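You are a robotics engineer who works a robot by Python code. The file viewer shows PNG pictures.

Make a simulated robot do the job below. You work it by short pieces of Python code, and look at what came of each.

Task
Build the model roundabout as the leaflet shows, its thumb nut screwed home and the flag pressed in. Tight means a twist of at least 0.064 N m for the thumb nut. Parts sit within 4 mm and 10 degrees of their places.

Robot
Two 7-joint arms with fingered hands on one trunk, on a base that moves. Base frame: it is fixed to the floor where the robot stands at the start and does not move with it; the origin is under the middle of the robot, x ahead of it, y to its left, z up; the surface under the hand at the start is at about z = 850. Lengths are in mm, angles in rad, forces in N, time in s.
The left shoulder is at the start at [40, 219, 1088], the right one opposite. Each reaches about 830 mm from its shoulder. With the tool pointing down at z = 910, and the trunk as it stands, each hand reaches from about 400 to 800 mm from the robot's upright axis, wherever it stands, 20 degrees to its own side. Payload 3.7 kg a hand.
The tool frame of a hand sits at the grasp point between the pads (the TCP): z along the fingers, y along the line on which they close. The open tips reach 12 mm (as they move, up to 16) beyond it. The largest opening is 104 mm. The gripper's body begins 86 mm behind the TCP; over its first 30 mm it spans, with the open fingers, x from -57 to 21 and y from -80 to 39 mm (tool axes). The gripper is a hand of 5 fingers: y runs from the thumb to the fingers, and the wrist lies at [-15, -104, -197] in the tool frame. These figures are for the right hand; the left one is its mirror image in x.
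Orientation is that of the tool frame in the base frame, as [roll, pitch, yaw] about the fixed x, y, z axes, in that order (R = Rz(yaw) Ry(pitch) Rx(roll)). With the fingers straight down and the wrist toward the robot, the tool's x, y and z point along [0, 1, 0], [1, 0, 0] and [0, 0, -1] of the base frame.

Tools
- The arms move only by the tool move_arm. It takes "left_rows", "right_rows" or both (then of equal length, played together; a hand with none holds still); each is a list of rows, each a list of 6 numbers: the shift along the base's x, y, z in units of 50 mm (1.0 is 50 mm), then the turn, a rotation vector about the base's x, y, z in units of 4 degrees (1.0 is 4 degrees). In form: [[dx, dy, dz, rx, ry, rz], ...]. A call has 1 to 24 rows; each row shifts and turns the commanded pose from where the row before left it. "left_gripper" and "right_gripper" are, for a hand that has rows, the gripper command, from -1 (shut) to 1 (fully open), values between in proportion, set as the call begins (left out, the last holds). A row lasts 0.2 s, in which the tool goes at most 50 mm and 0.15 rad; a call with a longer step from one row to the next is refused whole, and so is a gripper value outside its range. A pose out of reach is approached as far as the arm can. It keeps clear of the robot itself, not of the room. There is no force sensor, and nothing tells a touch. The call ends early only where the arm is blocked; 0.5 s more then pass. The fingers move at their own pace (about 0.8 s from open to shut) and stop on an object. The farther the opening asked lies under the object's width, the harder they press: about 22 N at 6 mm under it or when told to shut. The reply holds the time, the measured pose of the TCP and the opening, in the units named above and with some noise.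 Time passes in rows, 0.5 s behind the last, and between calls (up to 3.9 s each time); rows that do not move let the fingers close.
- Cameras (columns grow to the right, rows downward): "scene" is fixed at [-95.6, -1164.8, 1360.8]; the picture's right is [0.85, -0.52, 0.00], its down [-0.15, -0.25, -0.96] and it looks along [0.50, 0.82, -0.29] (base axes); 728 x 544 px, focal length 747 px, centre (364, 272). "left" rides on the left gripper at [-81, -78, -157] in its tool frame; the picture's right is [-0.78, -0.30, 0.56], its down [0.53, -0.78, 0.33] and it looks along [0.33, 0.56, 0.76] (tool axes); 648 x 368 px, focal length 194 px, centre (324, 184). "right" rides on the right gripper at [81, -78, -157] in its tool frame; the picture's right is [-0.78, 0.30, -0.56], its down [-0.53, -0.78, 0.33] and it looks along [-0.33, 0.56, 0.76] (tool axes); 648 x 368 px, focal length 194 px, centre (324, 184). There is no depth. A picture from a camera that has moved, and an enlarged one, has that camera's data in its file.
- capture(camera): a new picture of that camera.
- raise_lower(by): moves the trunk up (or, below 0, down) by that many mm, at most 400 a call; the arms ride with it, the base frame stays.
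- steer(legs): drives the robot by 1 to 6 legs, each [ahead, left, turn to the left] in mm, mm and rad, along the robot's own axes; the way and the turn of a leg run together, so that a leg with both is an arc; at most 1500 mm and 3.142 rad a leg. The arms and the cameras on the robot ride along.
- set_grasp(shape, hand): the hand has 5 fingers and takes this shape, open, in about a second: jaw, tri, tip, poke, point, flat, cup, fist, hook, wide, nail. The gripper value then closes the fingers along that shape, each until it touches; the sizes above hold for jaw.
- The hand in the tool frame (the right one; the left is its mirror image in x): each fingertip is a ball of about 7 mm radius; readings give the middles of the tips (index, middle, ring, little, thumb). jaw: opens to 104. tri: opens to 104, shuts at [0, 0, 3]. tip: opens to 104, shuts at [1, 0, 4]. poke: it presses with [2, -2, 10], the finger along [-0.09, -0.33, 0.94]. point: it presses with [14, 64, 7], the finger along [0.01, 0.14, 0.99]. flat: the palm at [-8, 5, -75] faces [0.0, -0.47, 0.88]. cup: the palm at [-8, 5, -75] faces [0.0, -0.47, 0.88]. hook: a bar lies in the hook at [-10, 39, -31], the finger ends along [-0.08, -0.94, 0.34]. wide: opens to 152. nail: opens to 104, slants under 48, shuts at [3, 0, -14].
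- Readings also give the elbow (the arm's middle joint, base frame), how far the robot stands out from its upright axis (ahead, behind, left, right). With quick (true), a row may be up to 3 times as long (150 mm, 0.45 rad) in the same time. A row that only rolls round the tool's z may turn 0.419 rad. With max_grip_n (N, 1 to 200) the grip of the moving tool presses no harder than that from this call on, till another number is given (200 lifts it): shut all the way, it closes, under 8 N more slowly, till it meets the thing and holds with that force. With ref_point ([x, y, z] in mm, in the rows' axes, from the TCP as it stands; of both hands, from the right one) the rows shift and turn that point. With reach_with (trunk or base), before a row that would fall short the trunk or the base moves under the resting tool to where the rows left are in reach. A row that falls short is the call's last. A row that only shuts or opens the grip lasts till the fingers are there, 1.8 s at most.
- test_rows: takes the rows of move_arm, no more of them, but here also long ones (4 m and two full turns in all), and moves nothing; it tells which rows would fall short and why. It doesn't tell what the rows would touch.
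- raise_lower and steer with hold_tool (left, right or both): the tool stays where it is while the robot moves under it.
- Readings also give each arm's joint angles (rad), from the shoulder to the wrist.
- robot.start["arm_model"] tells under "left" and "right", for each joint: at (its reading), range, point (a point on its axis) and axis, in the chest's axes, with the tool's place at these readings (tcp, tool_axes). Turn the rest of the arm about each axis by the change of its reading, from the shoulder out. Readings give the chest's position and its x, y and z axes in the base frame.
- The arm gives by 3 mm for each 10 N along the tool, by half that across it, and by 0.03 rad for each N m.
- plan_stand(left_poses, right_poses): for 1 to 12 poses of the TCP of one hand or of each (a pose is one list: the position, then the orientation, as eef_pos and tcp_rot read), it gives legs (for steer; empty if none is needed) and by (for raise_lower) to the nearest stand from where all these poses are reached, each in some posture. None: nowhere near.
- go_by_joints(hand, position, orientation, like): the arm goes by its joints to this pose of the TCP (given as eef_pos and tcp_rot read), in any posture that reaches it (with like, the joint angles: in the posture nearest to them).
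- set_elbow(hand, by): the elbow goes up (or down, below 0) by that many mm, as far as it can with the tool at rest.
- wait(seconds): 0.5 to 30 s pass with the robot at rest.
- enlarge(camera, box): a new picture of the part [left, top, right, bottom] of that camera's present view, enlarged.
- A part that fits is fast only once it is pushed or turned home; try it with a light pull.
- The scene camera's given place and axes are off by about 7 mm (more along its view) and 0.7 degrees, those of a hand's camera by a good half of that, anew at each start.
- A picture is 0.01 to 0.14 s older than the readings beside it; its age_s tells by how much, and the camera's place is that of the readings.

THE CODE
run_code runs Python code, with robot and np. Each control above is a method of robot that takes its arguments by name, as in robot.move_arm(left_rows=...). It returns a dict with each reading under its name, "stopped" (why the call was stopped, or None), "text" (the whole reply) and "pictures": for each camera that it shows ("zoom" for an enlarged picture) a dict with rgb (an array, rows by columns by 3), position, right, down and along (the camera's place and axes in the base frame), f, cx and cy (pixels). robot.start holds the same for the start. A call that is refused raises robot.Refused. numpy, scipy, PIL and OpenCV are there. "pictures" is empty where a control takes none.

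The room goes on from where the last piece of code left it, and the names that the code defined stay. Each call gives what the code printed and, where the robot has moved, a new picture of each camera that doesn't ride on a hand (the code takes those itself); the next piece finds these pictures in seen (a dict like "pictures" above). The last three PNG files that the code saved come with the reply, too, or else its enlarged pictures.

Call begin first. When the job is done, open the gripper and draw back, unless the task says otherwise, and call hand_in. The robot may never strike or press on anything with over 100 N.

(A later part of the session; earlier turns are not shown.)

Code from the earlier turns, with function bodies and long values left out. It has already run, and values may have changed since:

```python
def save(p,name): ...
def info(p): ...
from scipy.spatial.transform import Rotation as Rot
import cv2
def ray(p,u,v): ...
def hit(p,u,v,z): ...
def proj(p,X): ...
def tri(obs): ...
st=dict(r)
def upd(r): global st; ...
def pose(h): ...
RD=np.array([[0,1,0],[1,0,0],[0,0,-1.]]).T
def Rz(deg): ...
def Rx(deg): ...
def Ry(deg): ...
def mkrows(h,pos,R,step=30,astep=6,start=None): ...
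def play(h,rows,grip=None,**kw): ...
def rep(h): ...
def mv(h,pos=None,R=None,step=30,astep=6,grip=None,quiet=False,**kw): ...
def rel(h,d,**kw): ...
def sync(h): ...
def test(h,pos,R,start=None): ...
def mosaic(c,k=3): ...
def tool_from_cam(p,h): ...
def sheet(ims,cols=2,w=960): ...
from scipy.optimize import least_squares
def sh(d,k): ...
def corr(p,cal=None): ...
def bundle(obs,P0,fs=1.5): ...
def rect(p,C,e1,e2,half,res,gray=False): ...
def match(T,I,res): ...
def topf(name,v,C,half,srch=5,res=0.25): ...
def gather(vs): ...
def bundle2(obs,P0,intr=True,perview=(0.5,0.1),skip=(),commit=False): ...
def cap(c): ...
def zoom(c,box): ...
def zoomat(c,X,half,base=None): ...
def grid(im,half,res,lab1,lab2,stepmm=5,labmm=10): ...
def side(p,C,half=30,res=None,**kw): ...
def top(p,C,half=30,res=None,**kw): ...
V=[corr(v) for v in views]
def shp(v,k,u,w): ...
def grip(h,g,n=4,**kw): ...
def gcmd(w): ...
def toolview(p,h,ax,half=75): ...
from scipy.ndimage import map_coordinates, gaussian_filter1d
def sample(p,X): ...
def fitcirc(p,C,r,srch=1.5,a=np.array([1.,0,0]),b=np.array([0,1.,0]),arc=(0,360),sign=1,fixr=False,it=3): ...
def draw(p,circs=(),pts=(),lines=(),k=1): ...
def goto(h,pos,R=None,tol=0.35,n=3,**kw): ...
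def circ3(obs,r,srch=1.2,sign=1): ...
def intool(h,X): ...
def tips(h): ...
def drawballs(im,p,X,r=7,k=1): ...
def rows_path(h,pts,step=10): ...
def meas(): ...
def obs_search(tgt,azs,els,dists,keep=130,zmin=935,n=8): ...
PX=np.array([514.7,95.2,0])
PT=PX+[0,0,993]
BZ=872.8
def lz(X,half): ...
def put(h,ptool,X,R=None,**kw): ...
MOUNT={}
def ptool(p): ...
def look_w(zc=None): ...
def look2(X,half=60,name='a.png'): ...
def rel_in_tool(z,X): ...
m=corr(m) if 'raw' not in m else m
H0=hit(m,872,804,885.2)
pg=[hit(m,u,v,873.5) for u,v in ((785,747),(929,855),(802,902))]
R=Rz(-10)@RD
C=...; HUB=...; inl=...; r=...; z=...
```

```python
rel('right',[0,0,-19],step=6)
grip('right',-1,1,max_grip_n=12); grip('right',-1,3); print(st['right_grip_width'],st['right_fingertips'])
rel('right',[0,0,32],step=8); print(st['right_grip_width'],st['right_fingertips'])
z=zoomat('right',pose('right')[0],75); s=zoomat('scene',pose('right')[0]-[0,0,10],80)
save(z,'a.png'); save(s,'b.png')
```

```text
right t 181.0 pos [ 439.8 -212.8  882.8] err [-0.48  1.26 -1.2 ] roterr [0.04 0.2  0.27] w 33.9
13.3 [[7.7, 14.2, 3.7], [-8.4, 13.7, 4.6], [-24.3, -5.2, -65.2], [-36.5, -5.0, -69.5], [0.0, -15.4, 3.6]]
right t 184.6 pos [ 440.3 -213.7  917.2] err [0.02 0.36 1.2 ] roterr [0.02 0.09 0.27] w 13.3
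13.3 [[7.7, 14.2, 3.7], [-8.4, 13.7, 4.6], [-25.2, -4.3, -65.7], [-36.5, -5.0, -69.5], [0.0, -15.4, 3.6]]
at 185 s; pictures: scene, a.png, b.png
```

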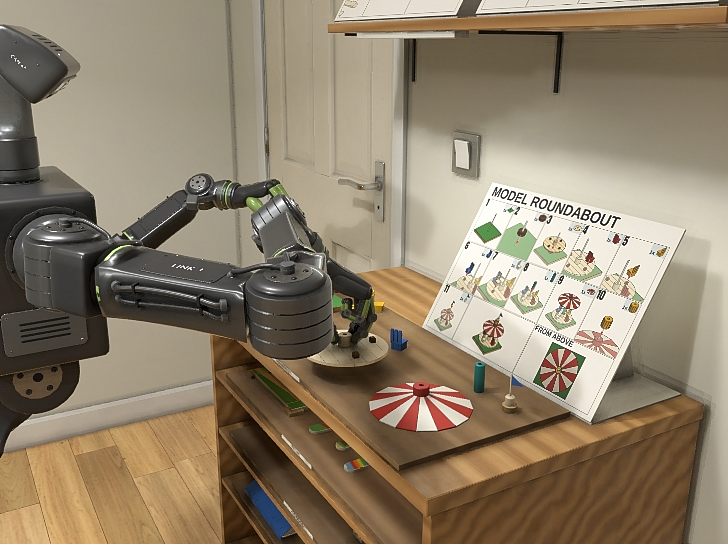

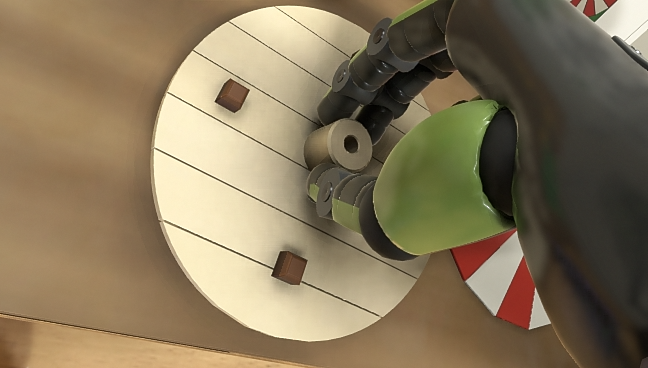

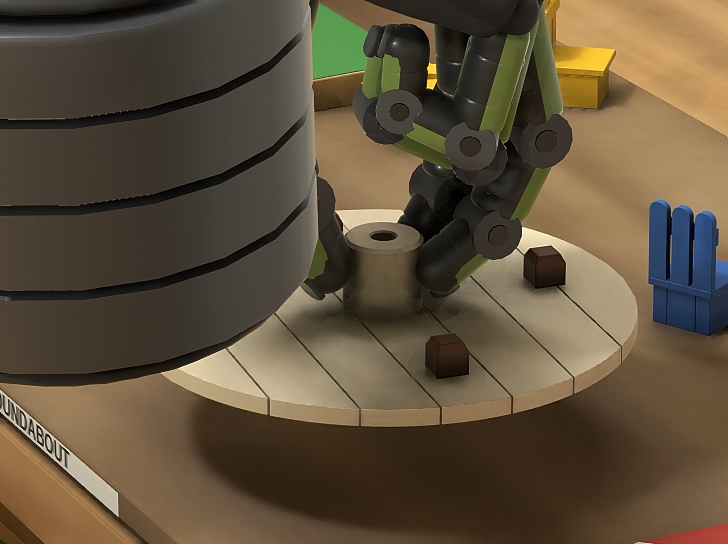

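```python
def circ_model(r,z,arc=(0,360),n=72):
    th=np.radians(np.linspace(arc[0],arc[1],n,endpoint=False))
    return np.c_[r*np.cos(th),r*np.sin(th),z+0*th],np.c_[-np.sin(th),np.cos(th),0*th]
def seg_model(A,B,n=10,trim=0.08):
    A,B=np.array(A,float),np.array(B,float); t=np.linspace(trim,1-trim,n)[:,None]
    return A+(B-A)*t,np.tile((B-A)/np.linalg.norm(B-A),(n,1))
def cat(*ms): return np.vstack([m[0] for m in ms]),np.vstack([m[1] for m in ms])
def edgefit(items,t0,R0,srch=(2.0,1.2,0.6,0.5),prior=(5,5,5,8,8,8),free_shift=()):
    """items: list of (picture, (pts,tangents)); pose t,R. Pictures in free_shift get their own 2-D shift."""
    t,R=np.array(t0,float),R0.copy(); prior=np.array(prior,float); tot=np.zeros(6); shf=np.zeros((len(items),2))
    for sr in srch:
        data=[]
        for k,(p,(X,T)) in enumerate(items):
            W=t+X@R.T; uv=proj(p,W)+shf[k]; tv=proj(p,W+0.01*T@R.T)+shf[k]-uv; tv/=np.linalg.norm(tv,axis=1,keepdims=True)+1e-12; nv=np.c_[-tv[:,1],tv[:,0]]
            sc=p['f']/((W-p['position'])@p['along']); ss=np.linspace(-sr*1.3,sr*1.3,61)
            im=np.asarray(p['rgb']).astype(np.float32); H,Wd=im.shape[:2]; S=0
            for dt in (-1.5,0,1.5):
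                q=uv[:,None]+ss[None,:,None]*sc[:,None,None]*nv[:,None]+dt*tv[:,None]-0.5
                S=S+np.stack([map_coordinates(im[...,c],[q[...,1],q[...,0]],order=1,mode='nearest') for c in range(3)],-1)/3
            stp=(ss[1]-ss[0])*sc.mean()
            g=np.linalg.norm(gaussian_filter1d(S,max(1,0.8/stp),axis=1,order=1,mode='nearest'),axis=-1)/stp
            j=(g*np.exp(-0.5*(ss/sr)**2)).argmax(1); gm=g[np.arange(len(j)),j]
            ok=(uv[:,0]>2)&(uv[:,0]<Wd-2)&(uv[:,1]>2)&(uv[:,1]<H-2)&(gm>2.5)&(j>0)&(j<60)
            data.append((p,X[ok],(uv+ss[j][:,None]*sc[:,None]*nv)[ok],nv[ok],sc[ok],np.clip(gm[ok]/10,0.3,1),k))
        def f(x):
            Rn=Rot.from_rotvec(x[3:6],degrees=True).as_matrix()@R; out=[]; fs=x[6:].reshape(-1,2)
            for p,X,e,nv,sc,w,k in data:
                d=shf[k]+(fs[list(free_shift).index(k)] if k in free_shift else 0)
                out.append(((proj(p,t+x[:3]+X@Rn.T)+d-e)*nv).sum(1)/sc*w/0.15)
            return np.concatenate(out)
        def ff(x):
            r=f(x); r=np.sign(r)*np.sqrt(np.log1p(r**2)); return np.r_[r,(x[:6]+tot)/prior*2,x[6:]*0.05]
        s=least_squares(ff,np.zeros(6+2*len(free_shift))); x=s.x; rr=f(x)
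        tot+=x[:6]; t=t+x[:3]; R=Rot.from_rotvec(x[3:6],degrees=True).as_matrix()@R
        for i,k in enumerate(free_shift): shf[k]+=x[6+2*i:8+2*i]
    return t,R,float(np.sum(np.abs(rr)<1.5))/sum(len(X) for _,(X,_) in items),shf
def drawm(p,model,t,R,k=2,shift=(0,0),col=(0,255,255),im=None):
    if im is None: im=cv2.resize(np.asarray(p['rgb']),None,fx=k,fy=k,interpolation=cv2.INTER_CUBIC)
    for u in (proj(p,t+model[0]@R.T)+shift)*k-0.5: cv2.circle(im,tuple(int(v*16) for v in u),12,col,-1,cv2.LINE_AA,4)
    return im
def tilt(R): return np.degrees([-R[1,2],R[0,2]])   # rotation about x, y that the part has
Cd,RDisc,inl=fitcirc(m,[440.7,-213,865.2],69,3,sign=-1); print(Cd,RDisc,inl)
p,Rt=ptool(z); t0=p+[0.3,0,1.5]
mz=cat(circ_model(RDisc,-20,(20,215),100),circ_model(3.55,0,n=24)); ms=cat(circ_model(RDisc,-20,(-170,20),100),circ_model(3.55,0,n=12))
t,Rd,q,shf=edgefit([(z,mz),(s,ms)],t0,np.eye(3),srch=(3,2,1,0.6),prior=(5,5,5,8,8,0.01)); print(t,tilt(Rd),q,rel_in_tool(z,t))
save({'rgb':drawm(z,mz,t,Rd)},'a.png'); save({'rgb':drawm(s,ms,t,Rd)},'b.png')
```

```text
[ 440.67 -213.17  865.2 ] 69.89561409035466 0.8333333333333334
[ 441.58 -215.19  919.38] [1.13 0.6 ] 0.7542372881355932 [-1.09  1.5  -1.72]
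at 185 s; pictures: a.png, b.png
```

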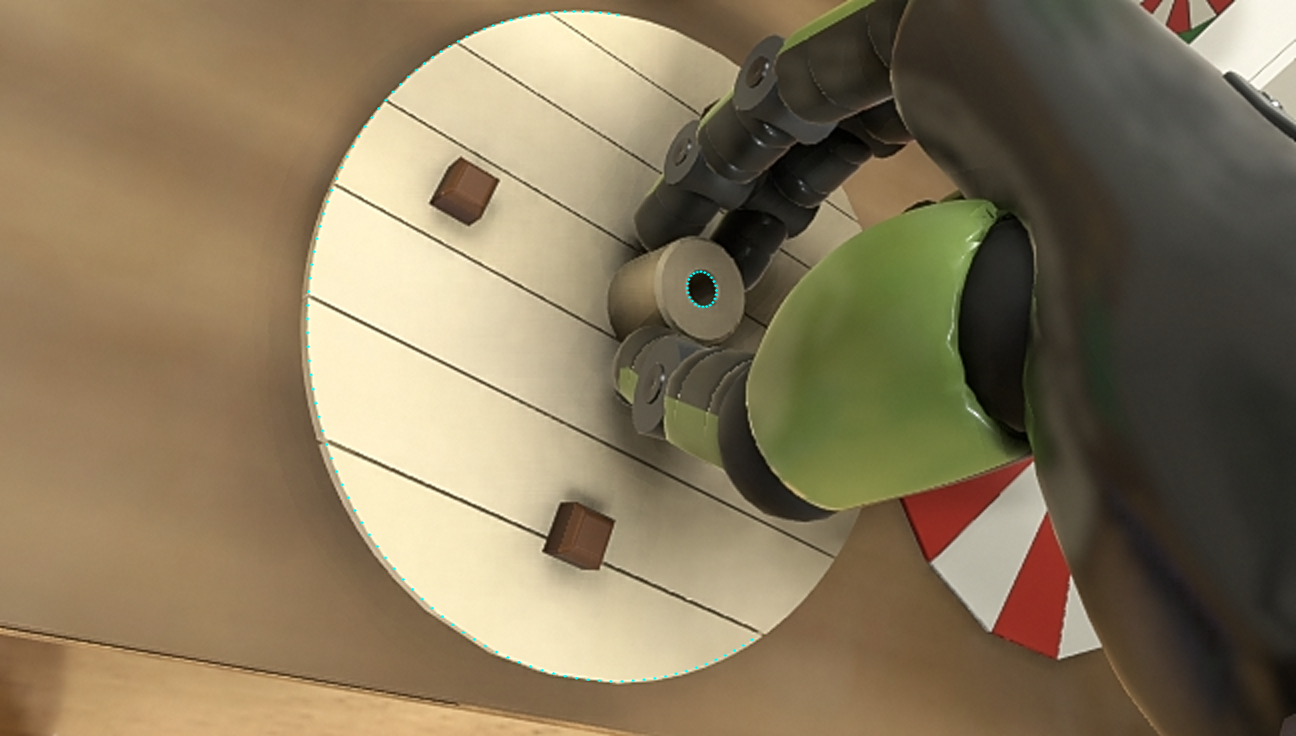

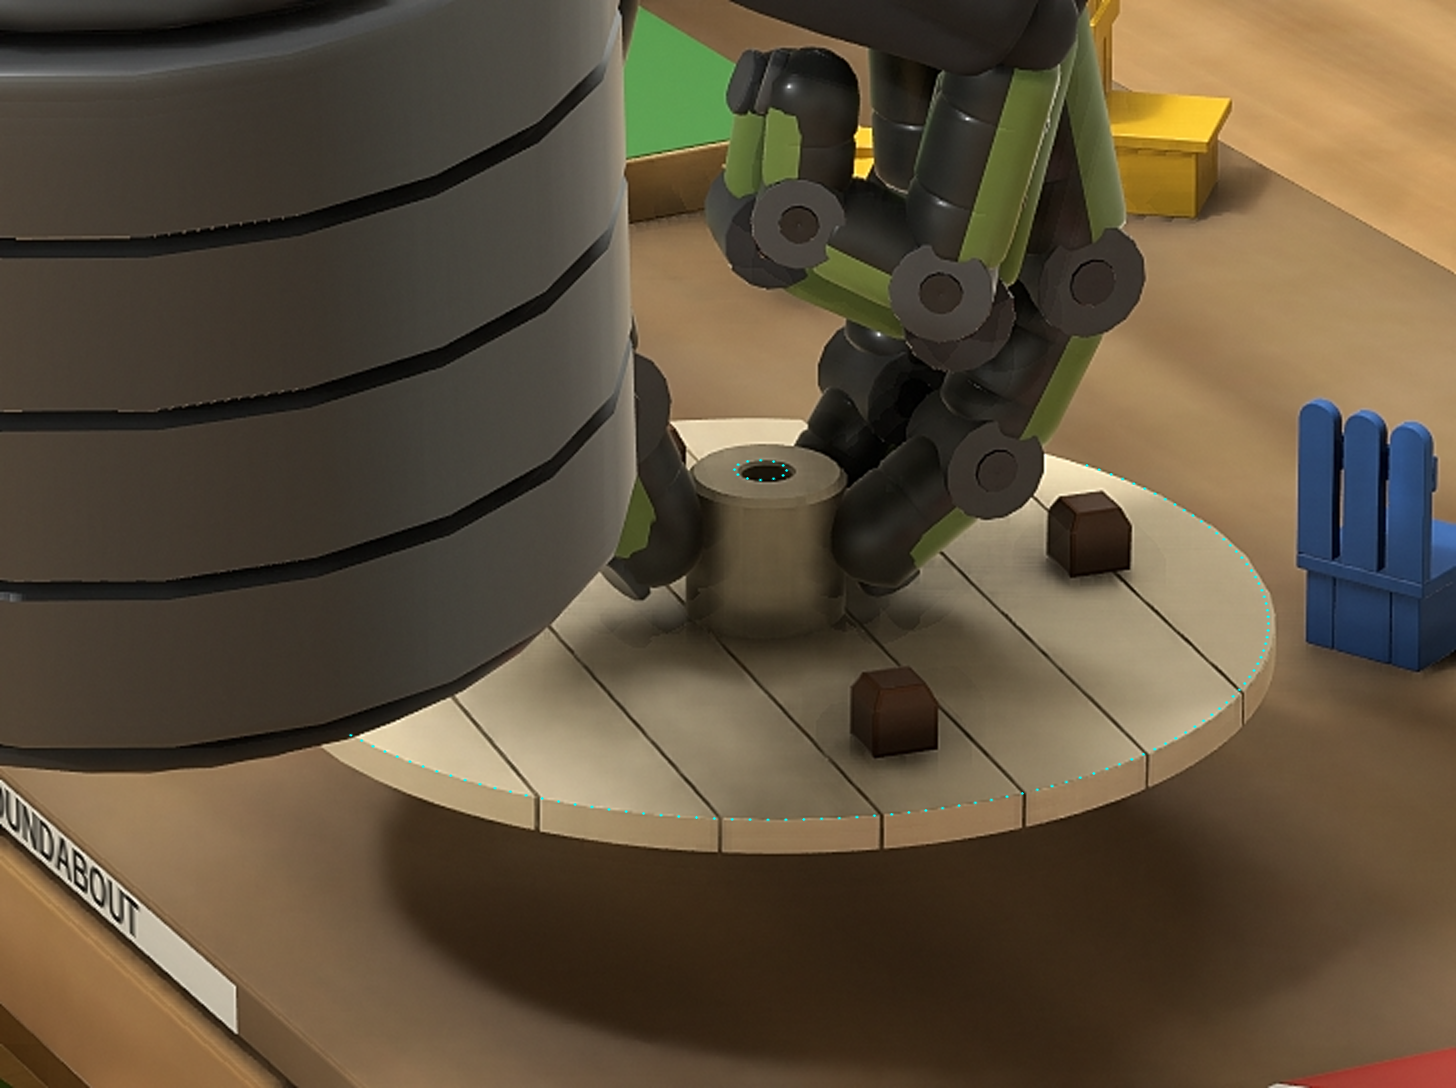

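```python
def sq_model(h,z=0,n=24,trim=0.03):
    c=[(h,h,z),(-h,h,z),(-h,-h,z),(h,-h,z)]
    return cat(*[seg_model(c[i],c[(i+1)%4],n,trim) for i in range(4)])
def yawof(R): return np.degrees(np.arctan2(R[1,0],R[0,0]))
for hs in (74,74.5,75):
  for v in (m,V[2],V[3]):
    t_,R_,q,_=edgefit([(v,sq_model(hs))],PX+[0,0,BZ],Rz(-1.3),prior=(5,5,0.01,.01,.01,3)); print(hs,t_,round(yawof(R_),2),round(q,2))
t,Rd,q,shf=edgefit([(z,mz),(s,ms)],t,Rd,srch=(1,0.6),prior=(5,5,1,8,8,0.01),free_shift=(1,)); print(t,tilt(Rd),q,rel_in_tool(z,t),shf)
p,Rt=ptool(z); Dtool=rel_in_tool(z,t); DRtool=Rt.T@Rd
def level(R_tool_now,Rpart,yawdelta=0):
    ax=np.cross(Rpart[:,2],[0,0,1.]); return Rz(yawdelta)@Rot.from_rotvec(ax).as_matrix()@R_tool_now
RL=level(Rt,Rd,9.2); print(Rot.from_matrix(RL@RD.T).as_rotvec(degrees=True))
Dbot=Dtool+DRtool@np.array([0,0,-25.])
rel('right',[0,0,125],step=20)
put('right',Dbot,PT+[0,0,20],RL,step=20)
put('right',Dbot,PT+[0,0,7],RL,step=4); print(st['right_elbow'])
save(cap('right'),'a.png'); l=lz(PT,80); save({'rgb':side(l,PT,60)},'b.png')
```

```text
74 [515.38  93.79 872.8 ] -1.49 0.62
74 [515.17  95.54 872.8 ] -1.41 0.99
74 [514.78  94.66 872.8 ] -1.38 1.0
74.5 [515.29  94.31 872.8 ] -1.46 0.78
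74.5 [515.69  94.77 872.8 ] -1.42 0.99
74.5 [514.28  94.04 872.8 ] -1.33 1.0
75 [514.6   94.76 872.8 ] -1.55 0.74
75 [516.01  95.08 872.8 ] -1.4 0.99
75 [514.49  94.13 872.8 ] -1.24 0.99
[ 441.42 -215.01  919.98] [0.68 0.53] 0.9491525423728814 [-0.94  1.31 -2.32] [[0.   0.  ]
 [3.52 3.36]]
[-0.55 -0.5  -0.62]
right t 186.4 pos [ 441.7 -211.7 1041.7] err [1.42 2.36 0.7 ] roterr [0.15 0.18 0.27] w 13.9
right t 190.2 pos [ 514.    97.5 1035.7] err [0.58 1.37 0.04] roterr [0.14 0.06 0.01] w 13.2
right t 192.0 pos [ 514.8   96.9 1023.5] err [1.38 0.77 0.84] roterr [0.14 0.06 0.01] w 13.2
[350.4, -199.2, 1166.1]
at 192 s; pictures: scene, a.png, b.png
```

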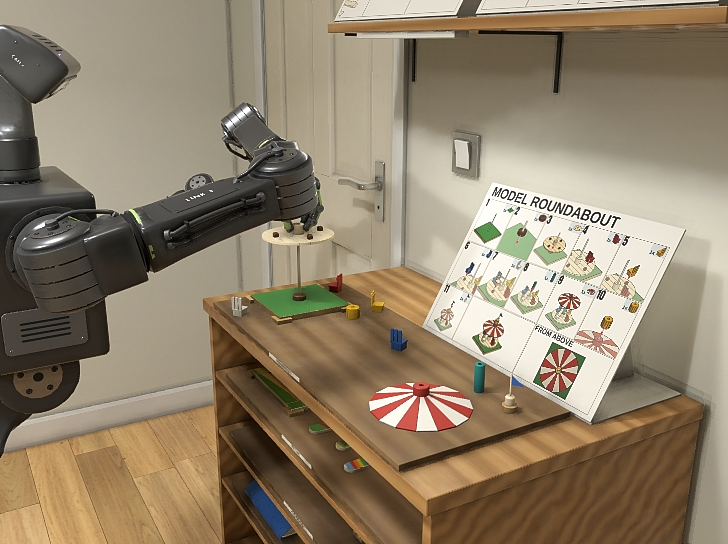

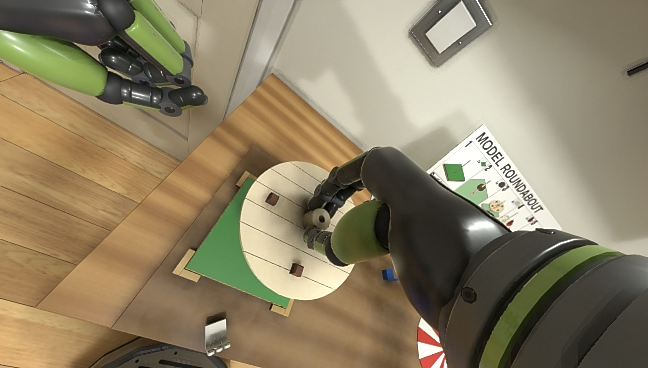

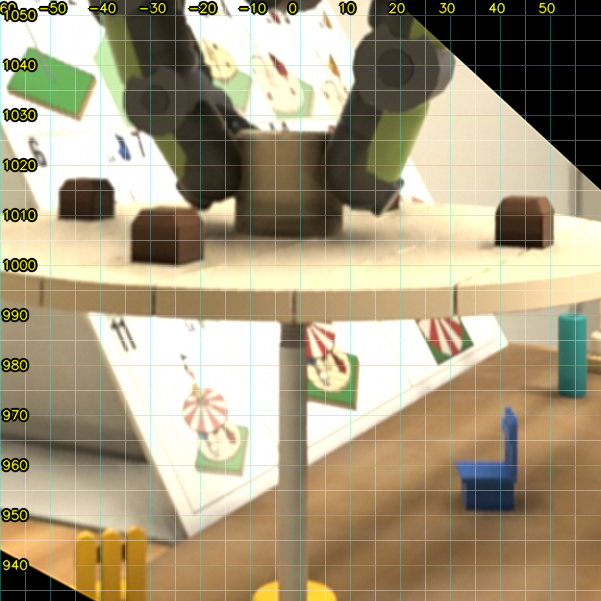

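```python
def sidedir(p,C):
    d=np.asarray(C,float)-p['position']; d[2]=0; d/=np.linalg.norm(d); return np.array([d[1],-d[0],0])
def lat(p,z0,z1,r,srch=3,C=None,c0=0,dr=0.4):
    C=PX if C is None else np.array([C[0],C[1],0.]); a=sidedir(p,C)
    xs=np.arange(c0-r-srch-1.5,c0+r+srch+1.5,0.05); zs=np.linspace(z0,z1,12)
    S=sample(p,C+xs[None,:,None]*a+zs[:,None,None]*np.array([0,0,1.]))
    g=np.sqrt(np.linalg.norm(gaussian_filter1d(S,4,axis=1,order=1),axis=-1)).mean(0)
    best=(-1,)
    for rr in np.arange(r-dr,r+dr+.01,0.05):
        cs=np.arange(c0-srch,c0+srch,0.05); v=np.interp(cs-rr,xs,g)*np.interp(cs+rr,xs,g); j=v.argmax()
        if v[j]>best[0]: best=(v[j],cs[j],rr)
    return round(best[1],2),round(best[2],2)
def solve2(p1,d1,p2,d2,C=None):
    C=PX if C is None else C
    return np.linalg.solve(np.array([sidedir(p1,C)[:2],sidedir(p2,C)[:2]]),[d1,d2])
def disc_off():
    zb=pose('right')[0][2]+2.3-25
    l=lz(PT,45); s=zoomat('scene',PT,40); out=[]
    for p in (l,s):
        a=lat(p,965,976,3); b=lat(p,zb+7,zb+12,11); out.append(b[0]-a[0]); print(p['cam'],'post',a,'hub',b)
    e=solve2(l,out[0],s,out[1]); print('offset',e,'bottom z',zb)
    save({'rgb':np.hstack([side(l,PT+[0,0,3],32),side(s,PT+[0,0,3],32)])},'a.png'); return e
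e=disc_off()
```

```text
left post (np.float64(-1.5), np.float64(2.9)) hub (np.float64(-2.35), np.float64(10.85))
scene post (np.float64(1.1), np.float64(2.95)) hub (np.float64(1.7), np.float64(11.0))
offset [0.81 0.28] bottom z 1000.8
at 192 s; pictures: a.png
```

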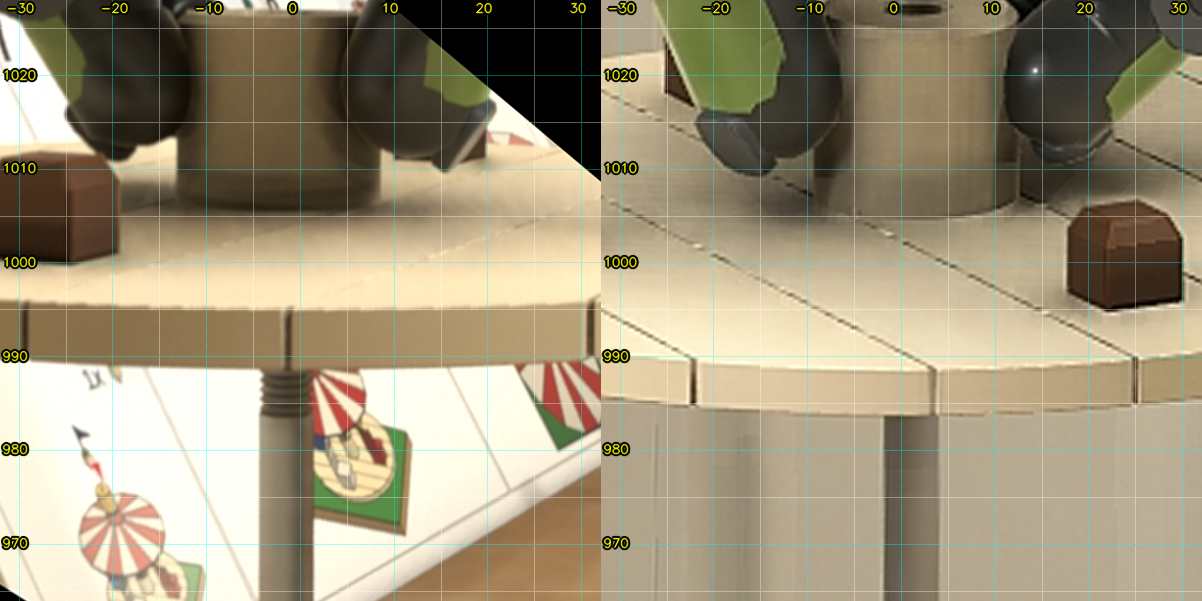

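```python
rel('right',[-0.6,-0.2,-6],step=2); e=disc_off()
if np.linalg.norm(e)<1.1:
    rel('right',[-0.3*e[0],-0.3*e[1],-10],step=2); e=disc_off()
```

```text
right t 193.0 pos [ 513.5   96.7 1017.8] err [0.68 0.77 1.14] roterr [0.14 0.06 0.01] w 13.9
left post (np.float64(-1.5), np.float64(2.9)) hub (np.float64(-0.3), np.float64(10.85))
scene post (np.float64(1.1), np.float64(2.95)) hub (np.float64(0.3), np.float64(11.0))
offset [-1.11 -0.45] bottom z 995.0999999999999
at 193 s; pictures: scene, a.png
```

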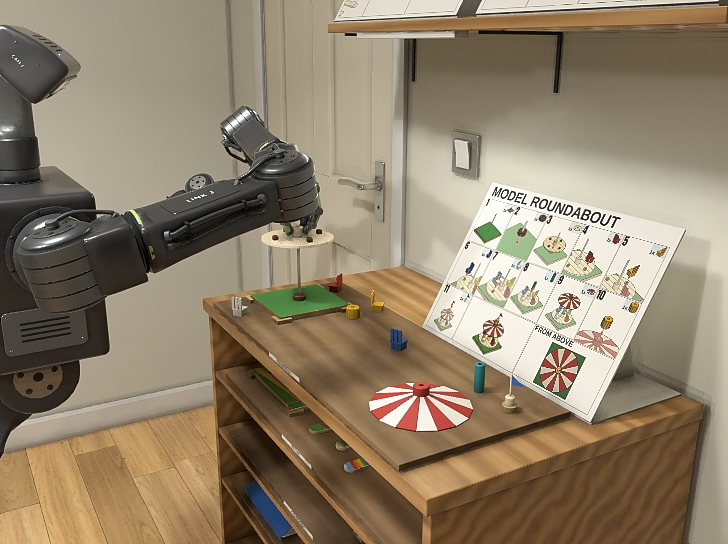

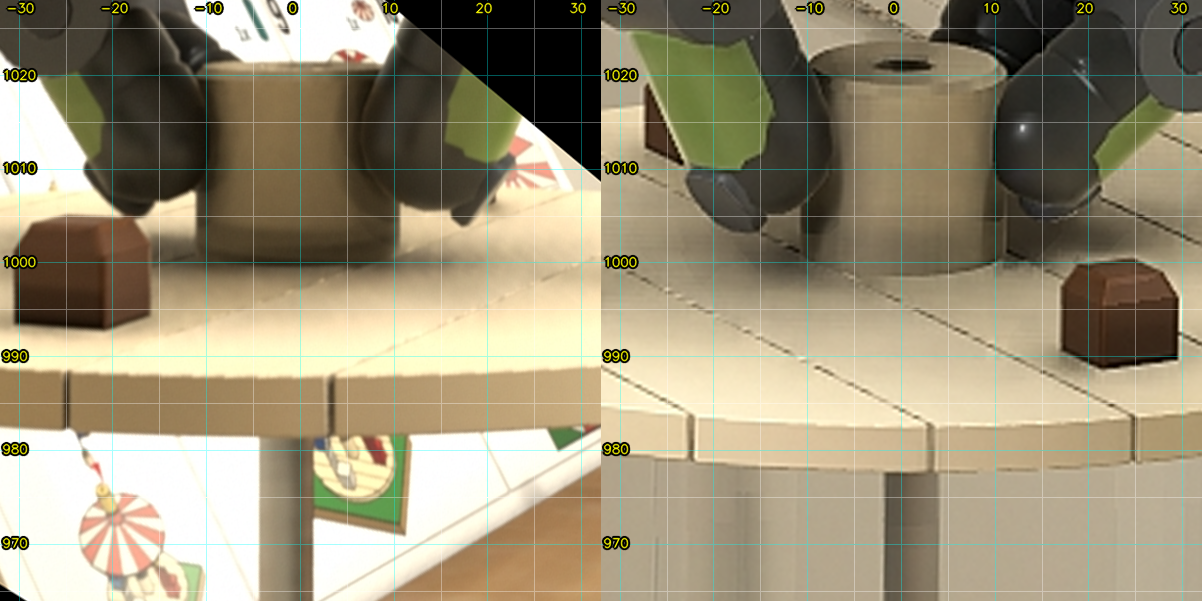

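```python
rel('right',[0.5,0.2,-9],step=1.5); print(st['right_fingertips'])
l=lz(PT,60); s=zoomat('scene',PT,50); save({'rgb':np.hstack([side(l,PT,45),side(s,PT,45)])},'a.png')
```

```text
right t 194.8 pos [ 514.3   96.8 1008.1] err [0.98 0.67 0.44] roterr [0.14 0.06 0.01] w 14.0
[[7.7, 14.2, 3.7], [-8.4, 13.7, 4.6], [-25.2, -4.3, -65.7], [-36.5, -5.0, -69.5], [0.0, -15.4, 3.6]]
at 195 s; pictures: scene, a.png
```

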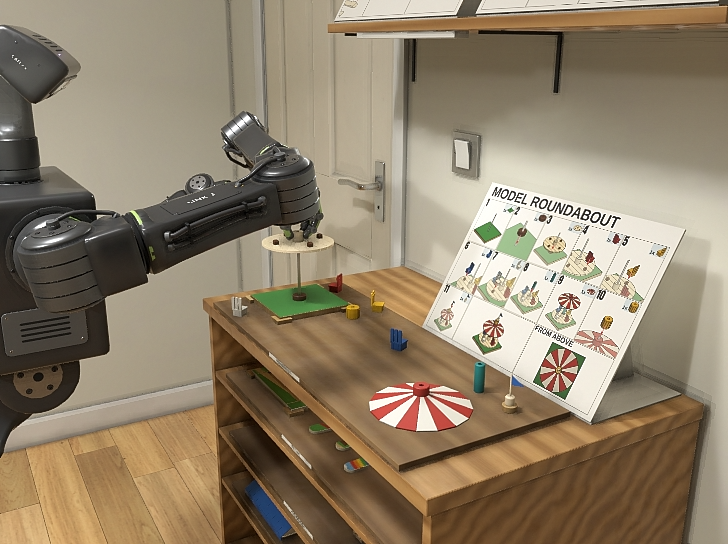

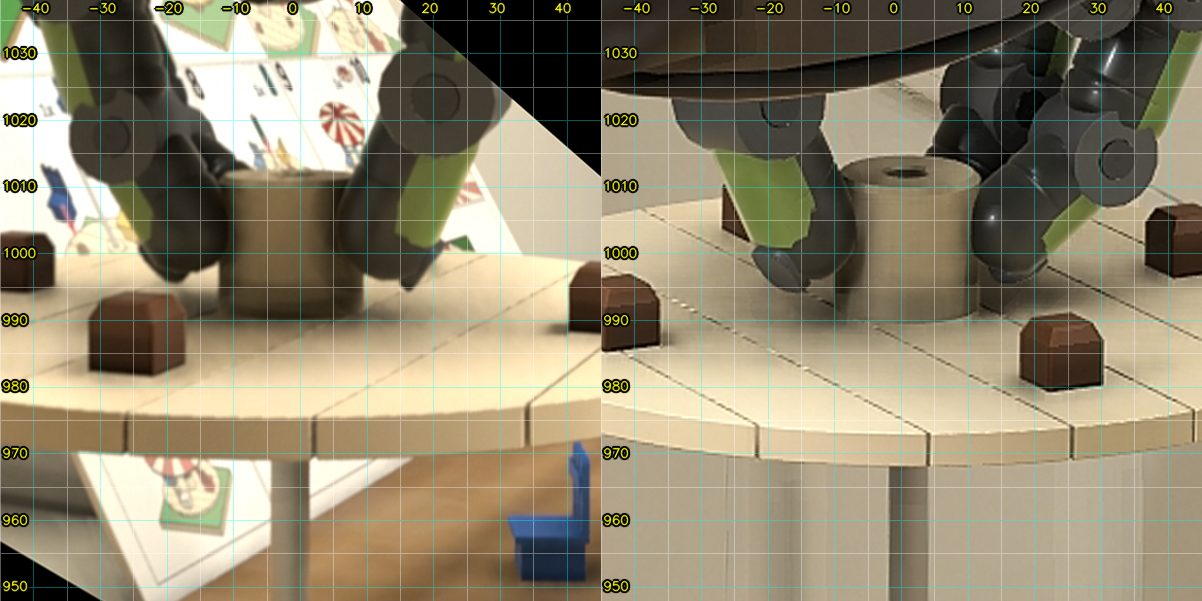

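```python
rel('right',[0,0,-30],step=4); print(st['right_fingertips'])
rel('right',[0,0,-48],step=5); print(st['right_fingertips'])
l=lz(PX+[0,0,950],80); s=zoomat('scene',PX+[0,0,950],75); save({'rgb':np.hstack([side(l,PX+[0,0,945],70),side(s,PX+[0,0,945],70)])},'a.png')
```

```text
right t 196.7 pos [512.5  97.1 978. ] err [-0.82  0.97  0.34] roterr [0.03 0.06 0.06] w 14.0
[[7.6, 13.0, 4.3], [-8.4, 13.7, 4.6], [-25.2, -4.3, -65.7], [-36.5, -5.0, -69.5], [0.0, -15.4, 3.6]]
right t 199.1 pos [515.9  97.9 930.5] err [2.58 1.77 0.84] roterr [0.03 0.18 0.12] w 12.9
[[10.1, 13.3, 3.7], [-8.4, 13.7, 4.6], [-25.2, -4.3, -65.7], [-36.5, -5.0, -69.5], [0.7, -15.0, 3.1]]
at 199 s; pictures: scene, a.png
```

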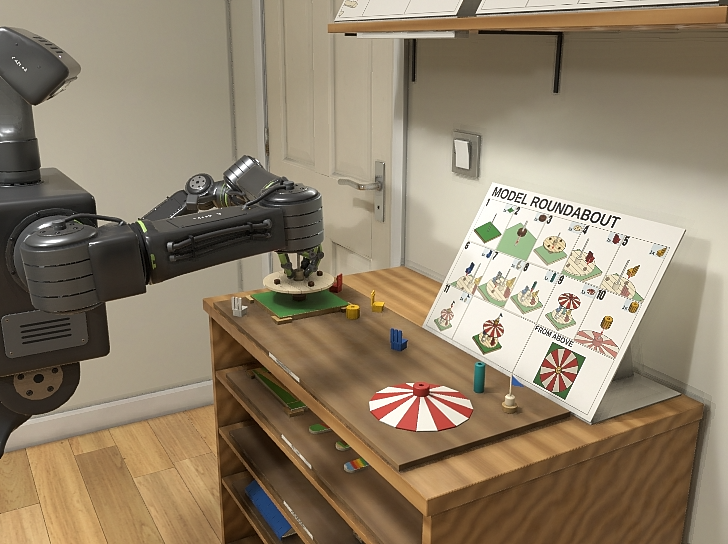

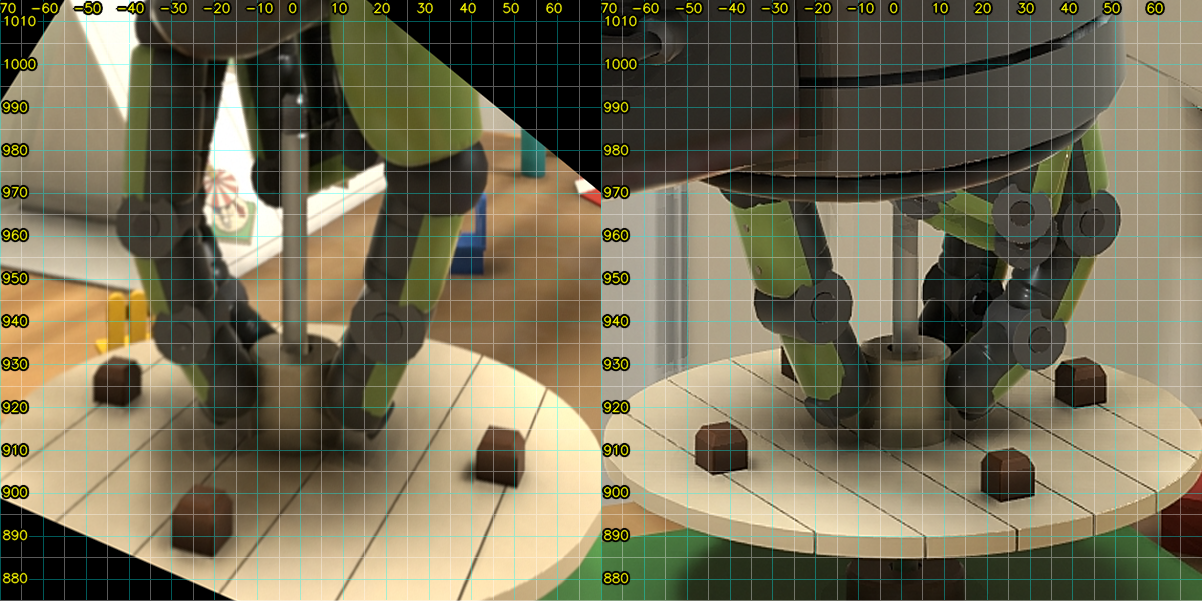

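```python
rel('right',[-0.5,0,-9],step=3)
grip('right',-1,2,max_grip_n=2)
grip('right',gcmd(36),1); print(st['right_grip_width'])
upd(robot.wait(seconds=1))
rel('right',[0,0,100],step=15)
rel('right',[-10,-70,0],step=25)
z=zoomat('right',PX+[0,0,890],90); l=lz(PX+[0,0,900],80); s=zoomat('scene',PX+[0,0,900],75)
save({'rgb':np.hstack([side(l,PX+[0,0,900],40),side(s,PX+[0,0,900],40)])},'a.png'); save({'rgb':top(z,PX+[0,0,888],90,res=0.2)},'b.png')
```

```text
right t 200.3 pos [513.   96.  921.9] err [ 0.18 -0.13  1.24] roterr [0.03 0.06 0.06] w 12.9
34.6
right t 205.3 pos [ 510.2   97.4 1020.3] err [-2.62  1.27 -0.36] roterr [0.03 0.18 0.  ] w 34.6
right t 206.3 pos [ 502.4   27.3 1020.9] err [-0.42  1.17  0.24] roterr [0.14 0.06 0.06] w 34.4
at 206 s; pictures: scene, a.png, b.png
```

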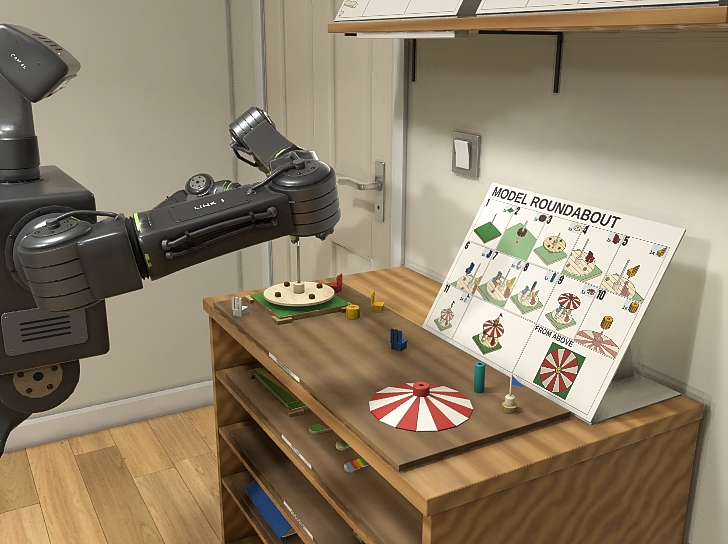

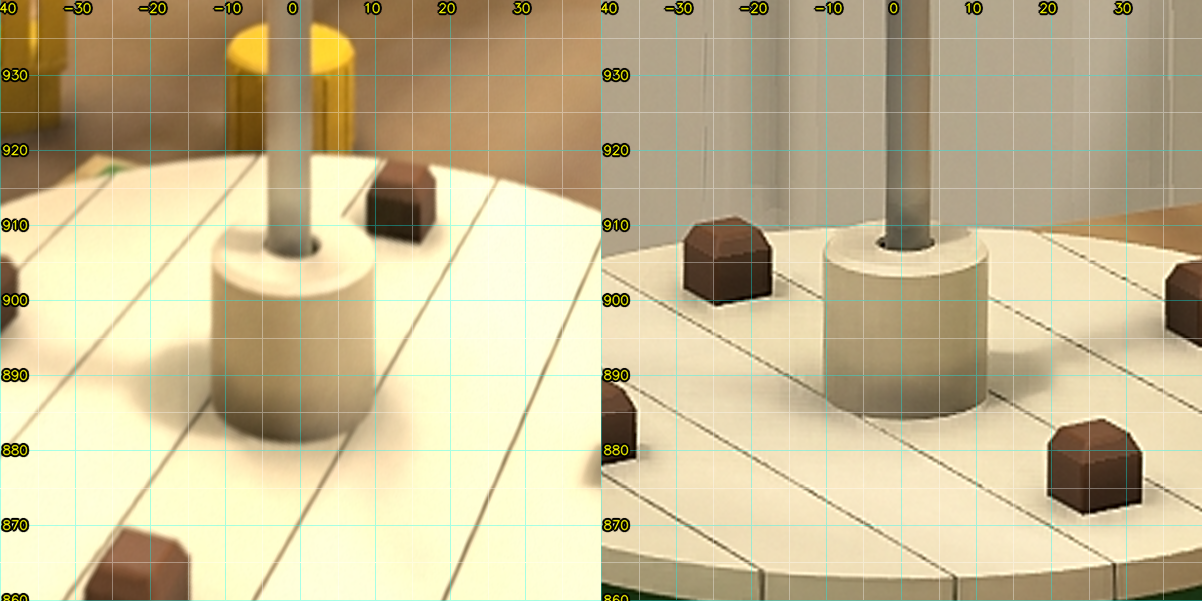

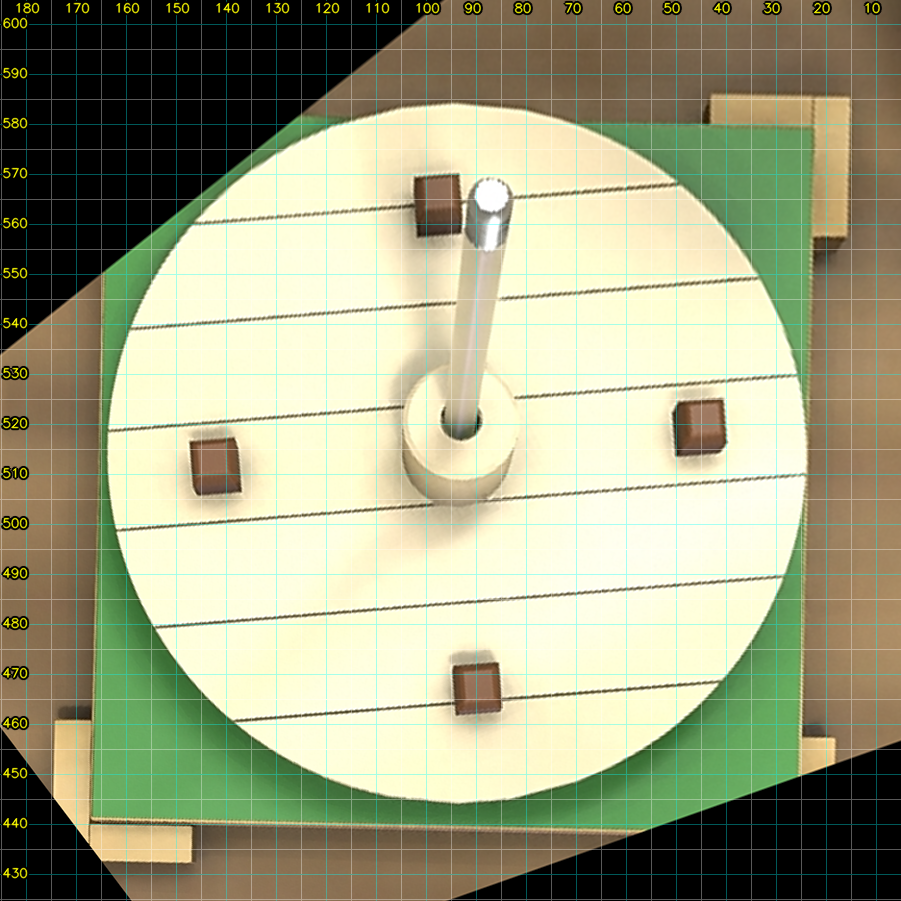

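```python
CH0=dict(red=[620,140,875],yellow=[632,-14,875],blue=[552,-190,875],white=[395,115,875])
mv('right',[590,-130,1000],RD); print(st['right_elbow'])
pics={}
bs={c:cap(c) for c in ('scene','right','left')}
ims=[]
for n,C in CH0.items():
    for c in ('scene','right','left'):
        u=proj(bs[c],C); H,W=bs[c]['rgb'].shape[:2]
        if not(0<u[0]<W and 0<u[1]<H) or (np.array(C)-bs[c]['position'])@bs[c]['along']<0: ims.append(np.zeros((501,501,3),np.uint8)); continue
        q=zoomat(c,C,30,bs[c]); pics[n,c]=q
        ims.append(top(q,C,30,res=0.12) if c=='right' else side(q,np.array(C)+[0,0,3],30,res=0.12))
save(sheet(ims,3,501),'a.png')
```

```text
right t 208.3 pos [ 589.3 -127.6 1000. ] err [-0.7  2.4  0. ] roterr [-0.    0.15  0.18] w 34.4
[315.0, -374.1, 1132.3]
at 208 s; pictures: scene
```

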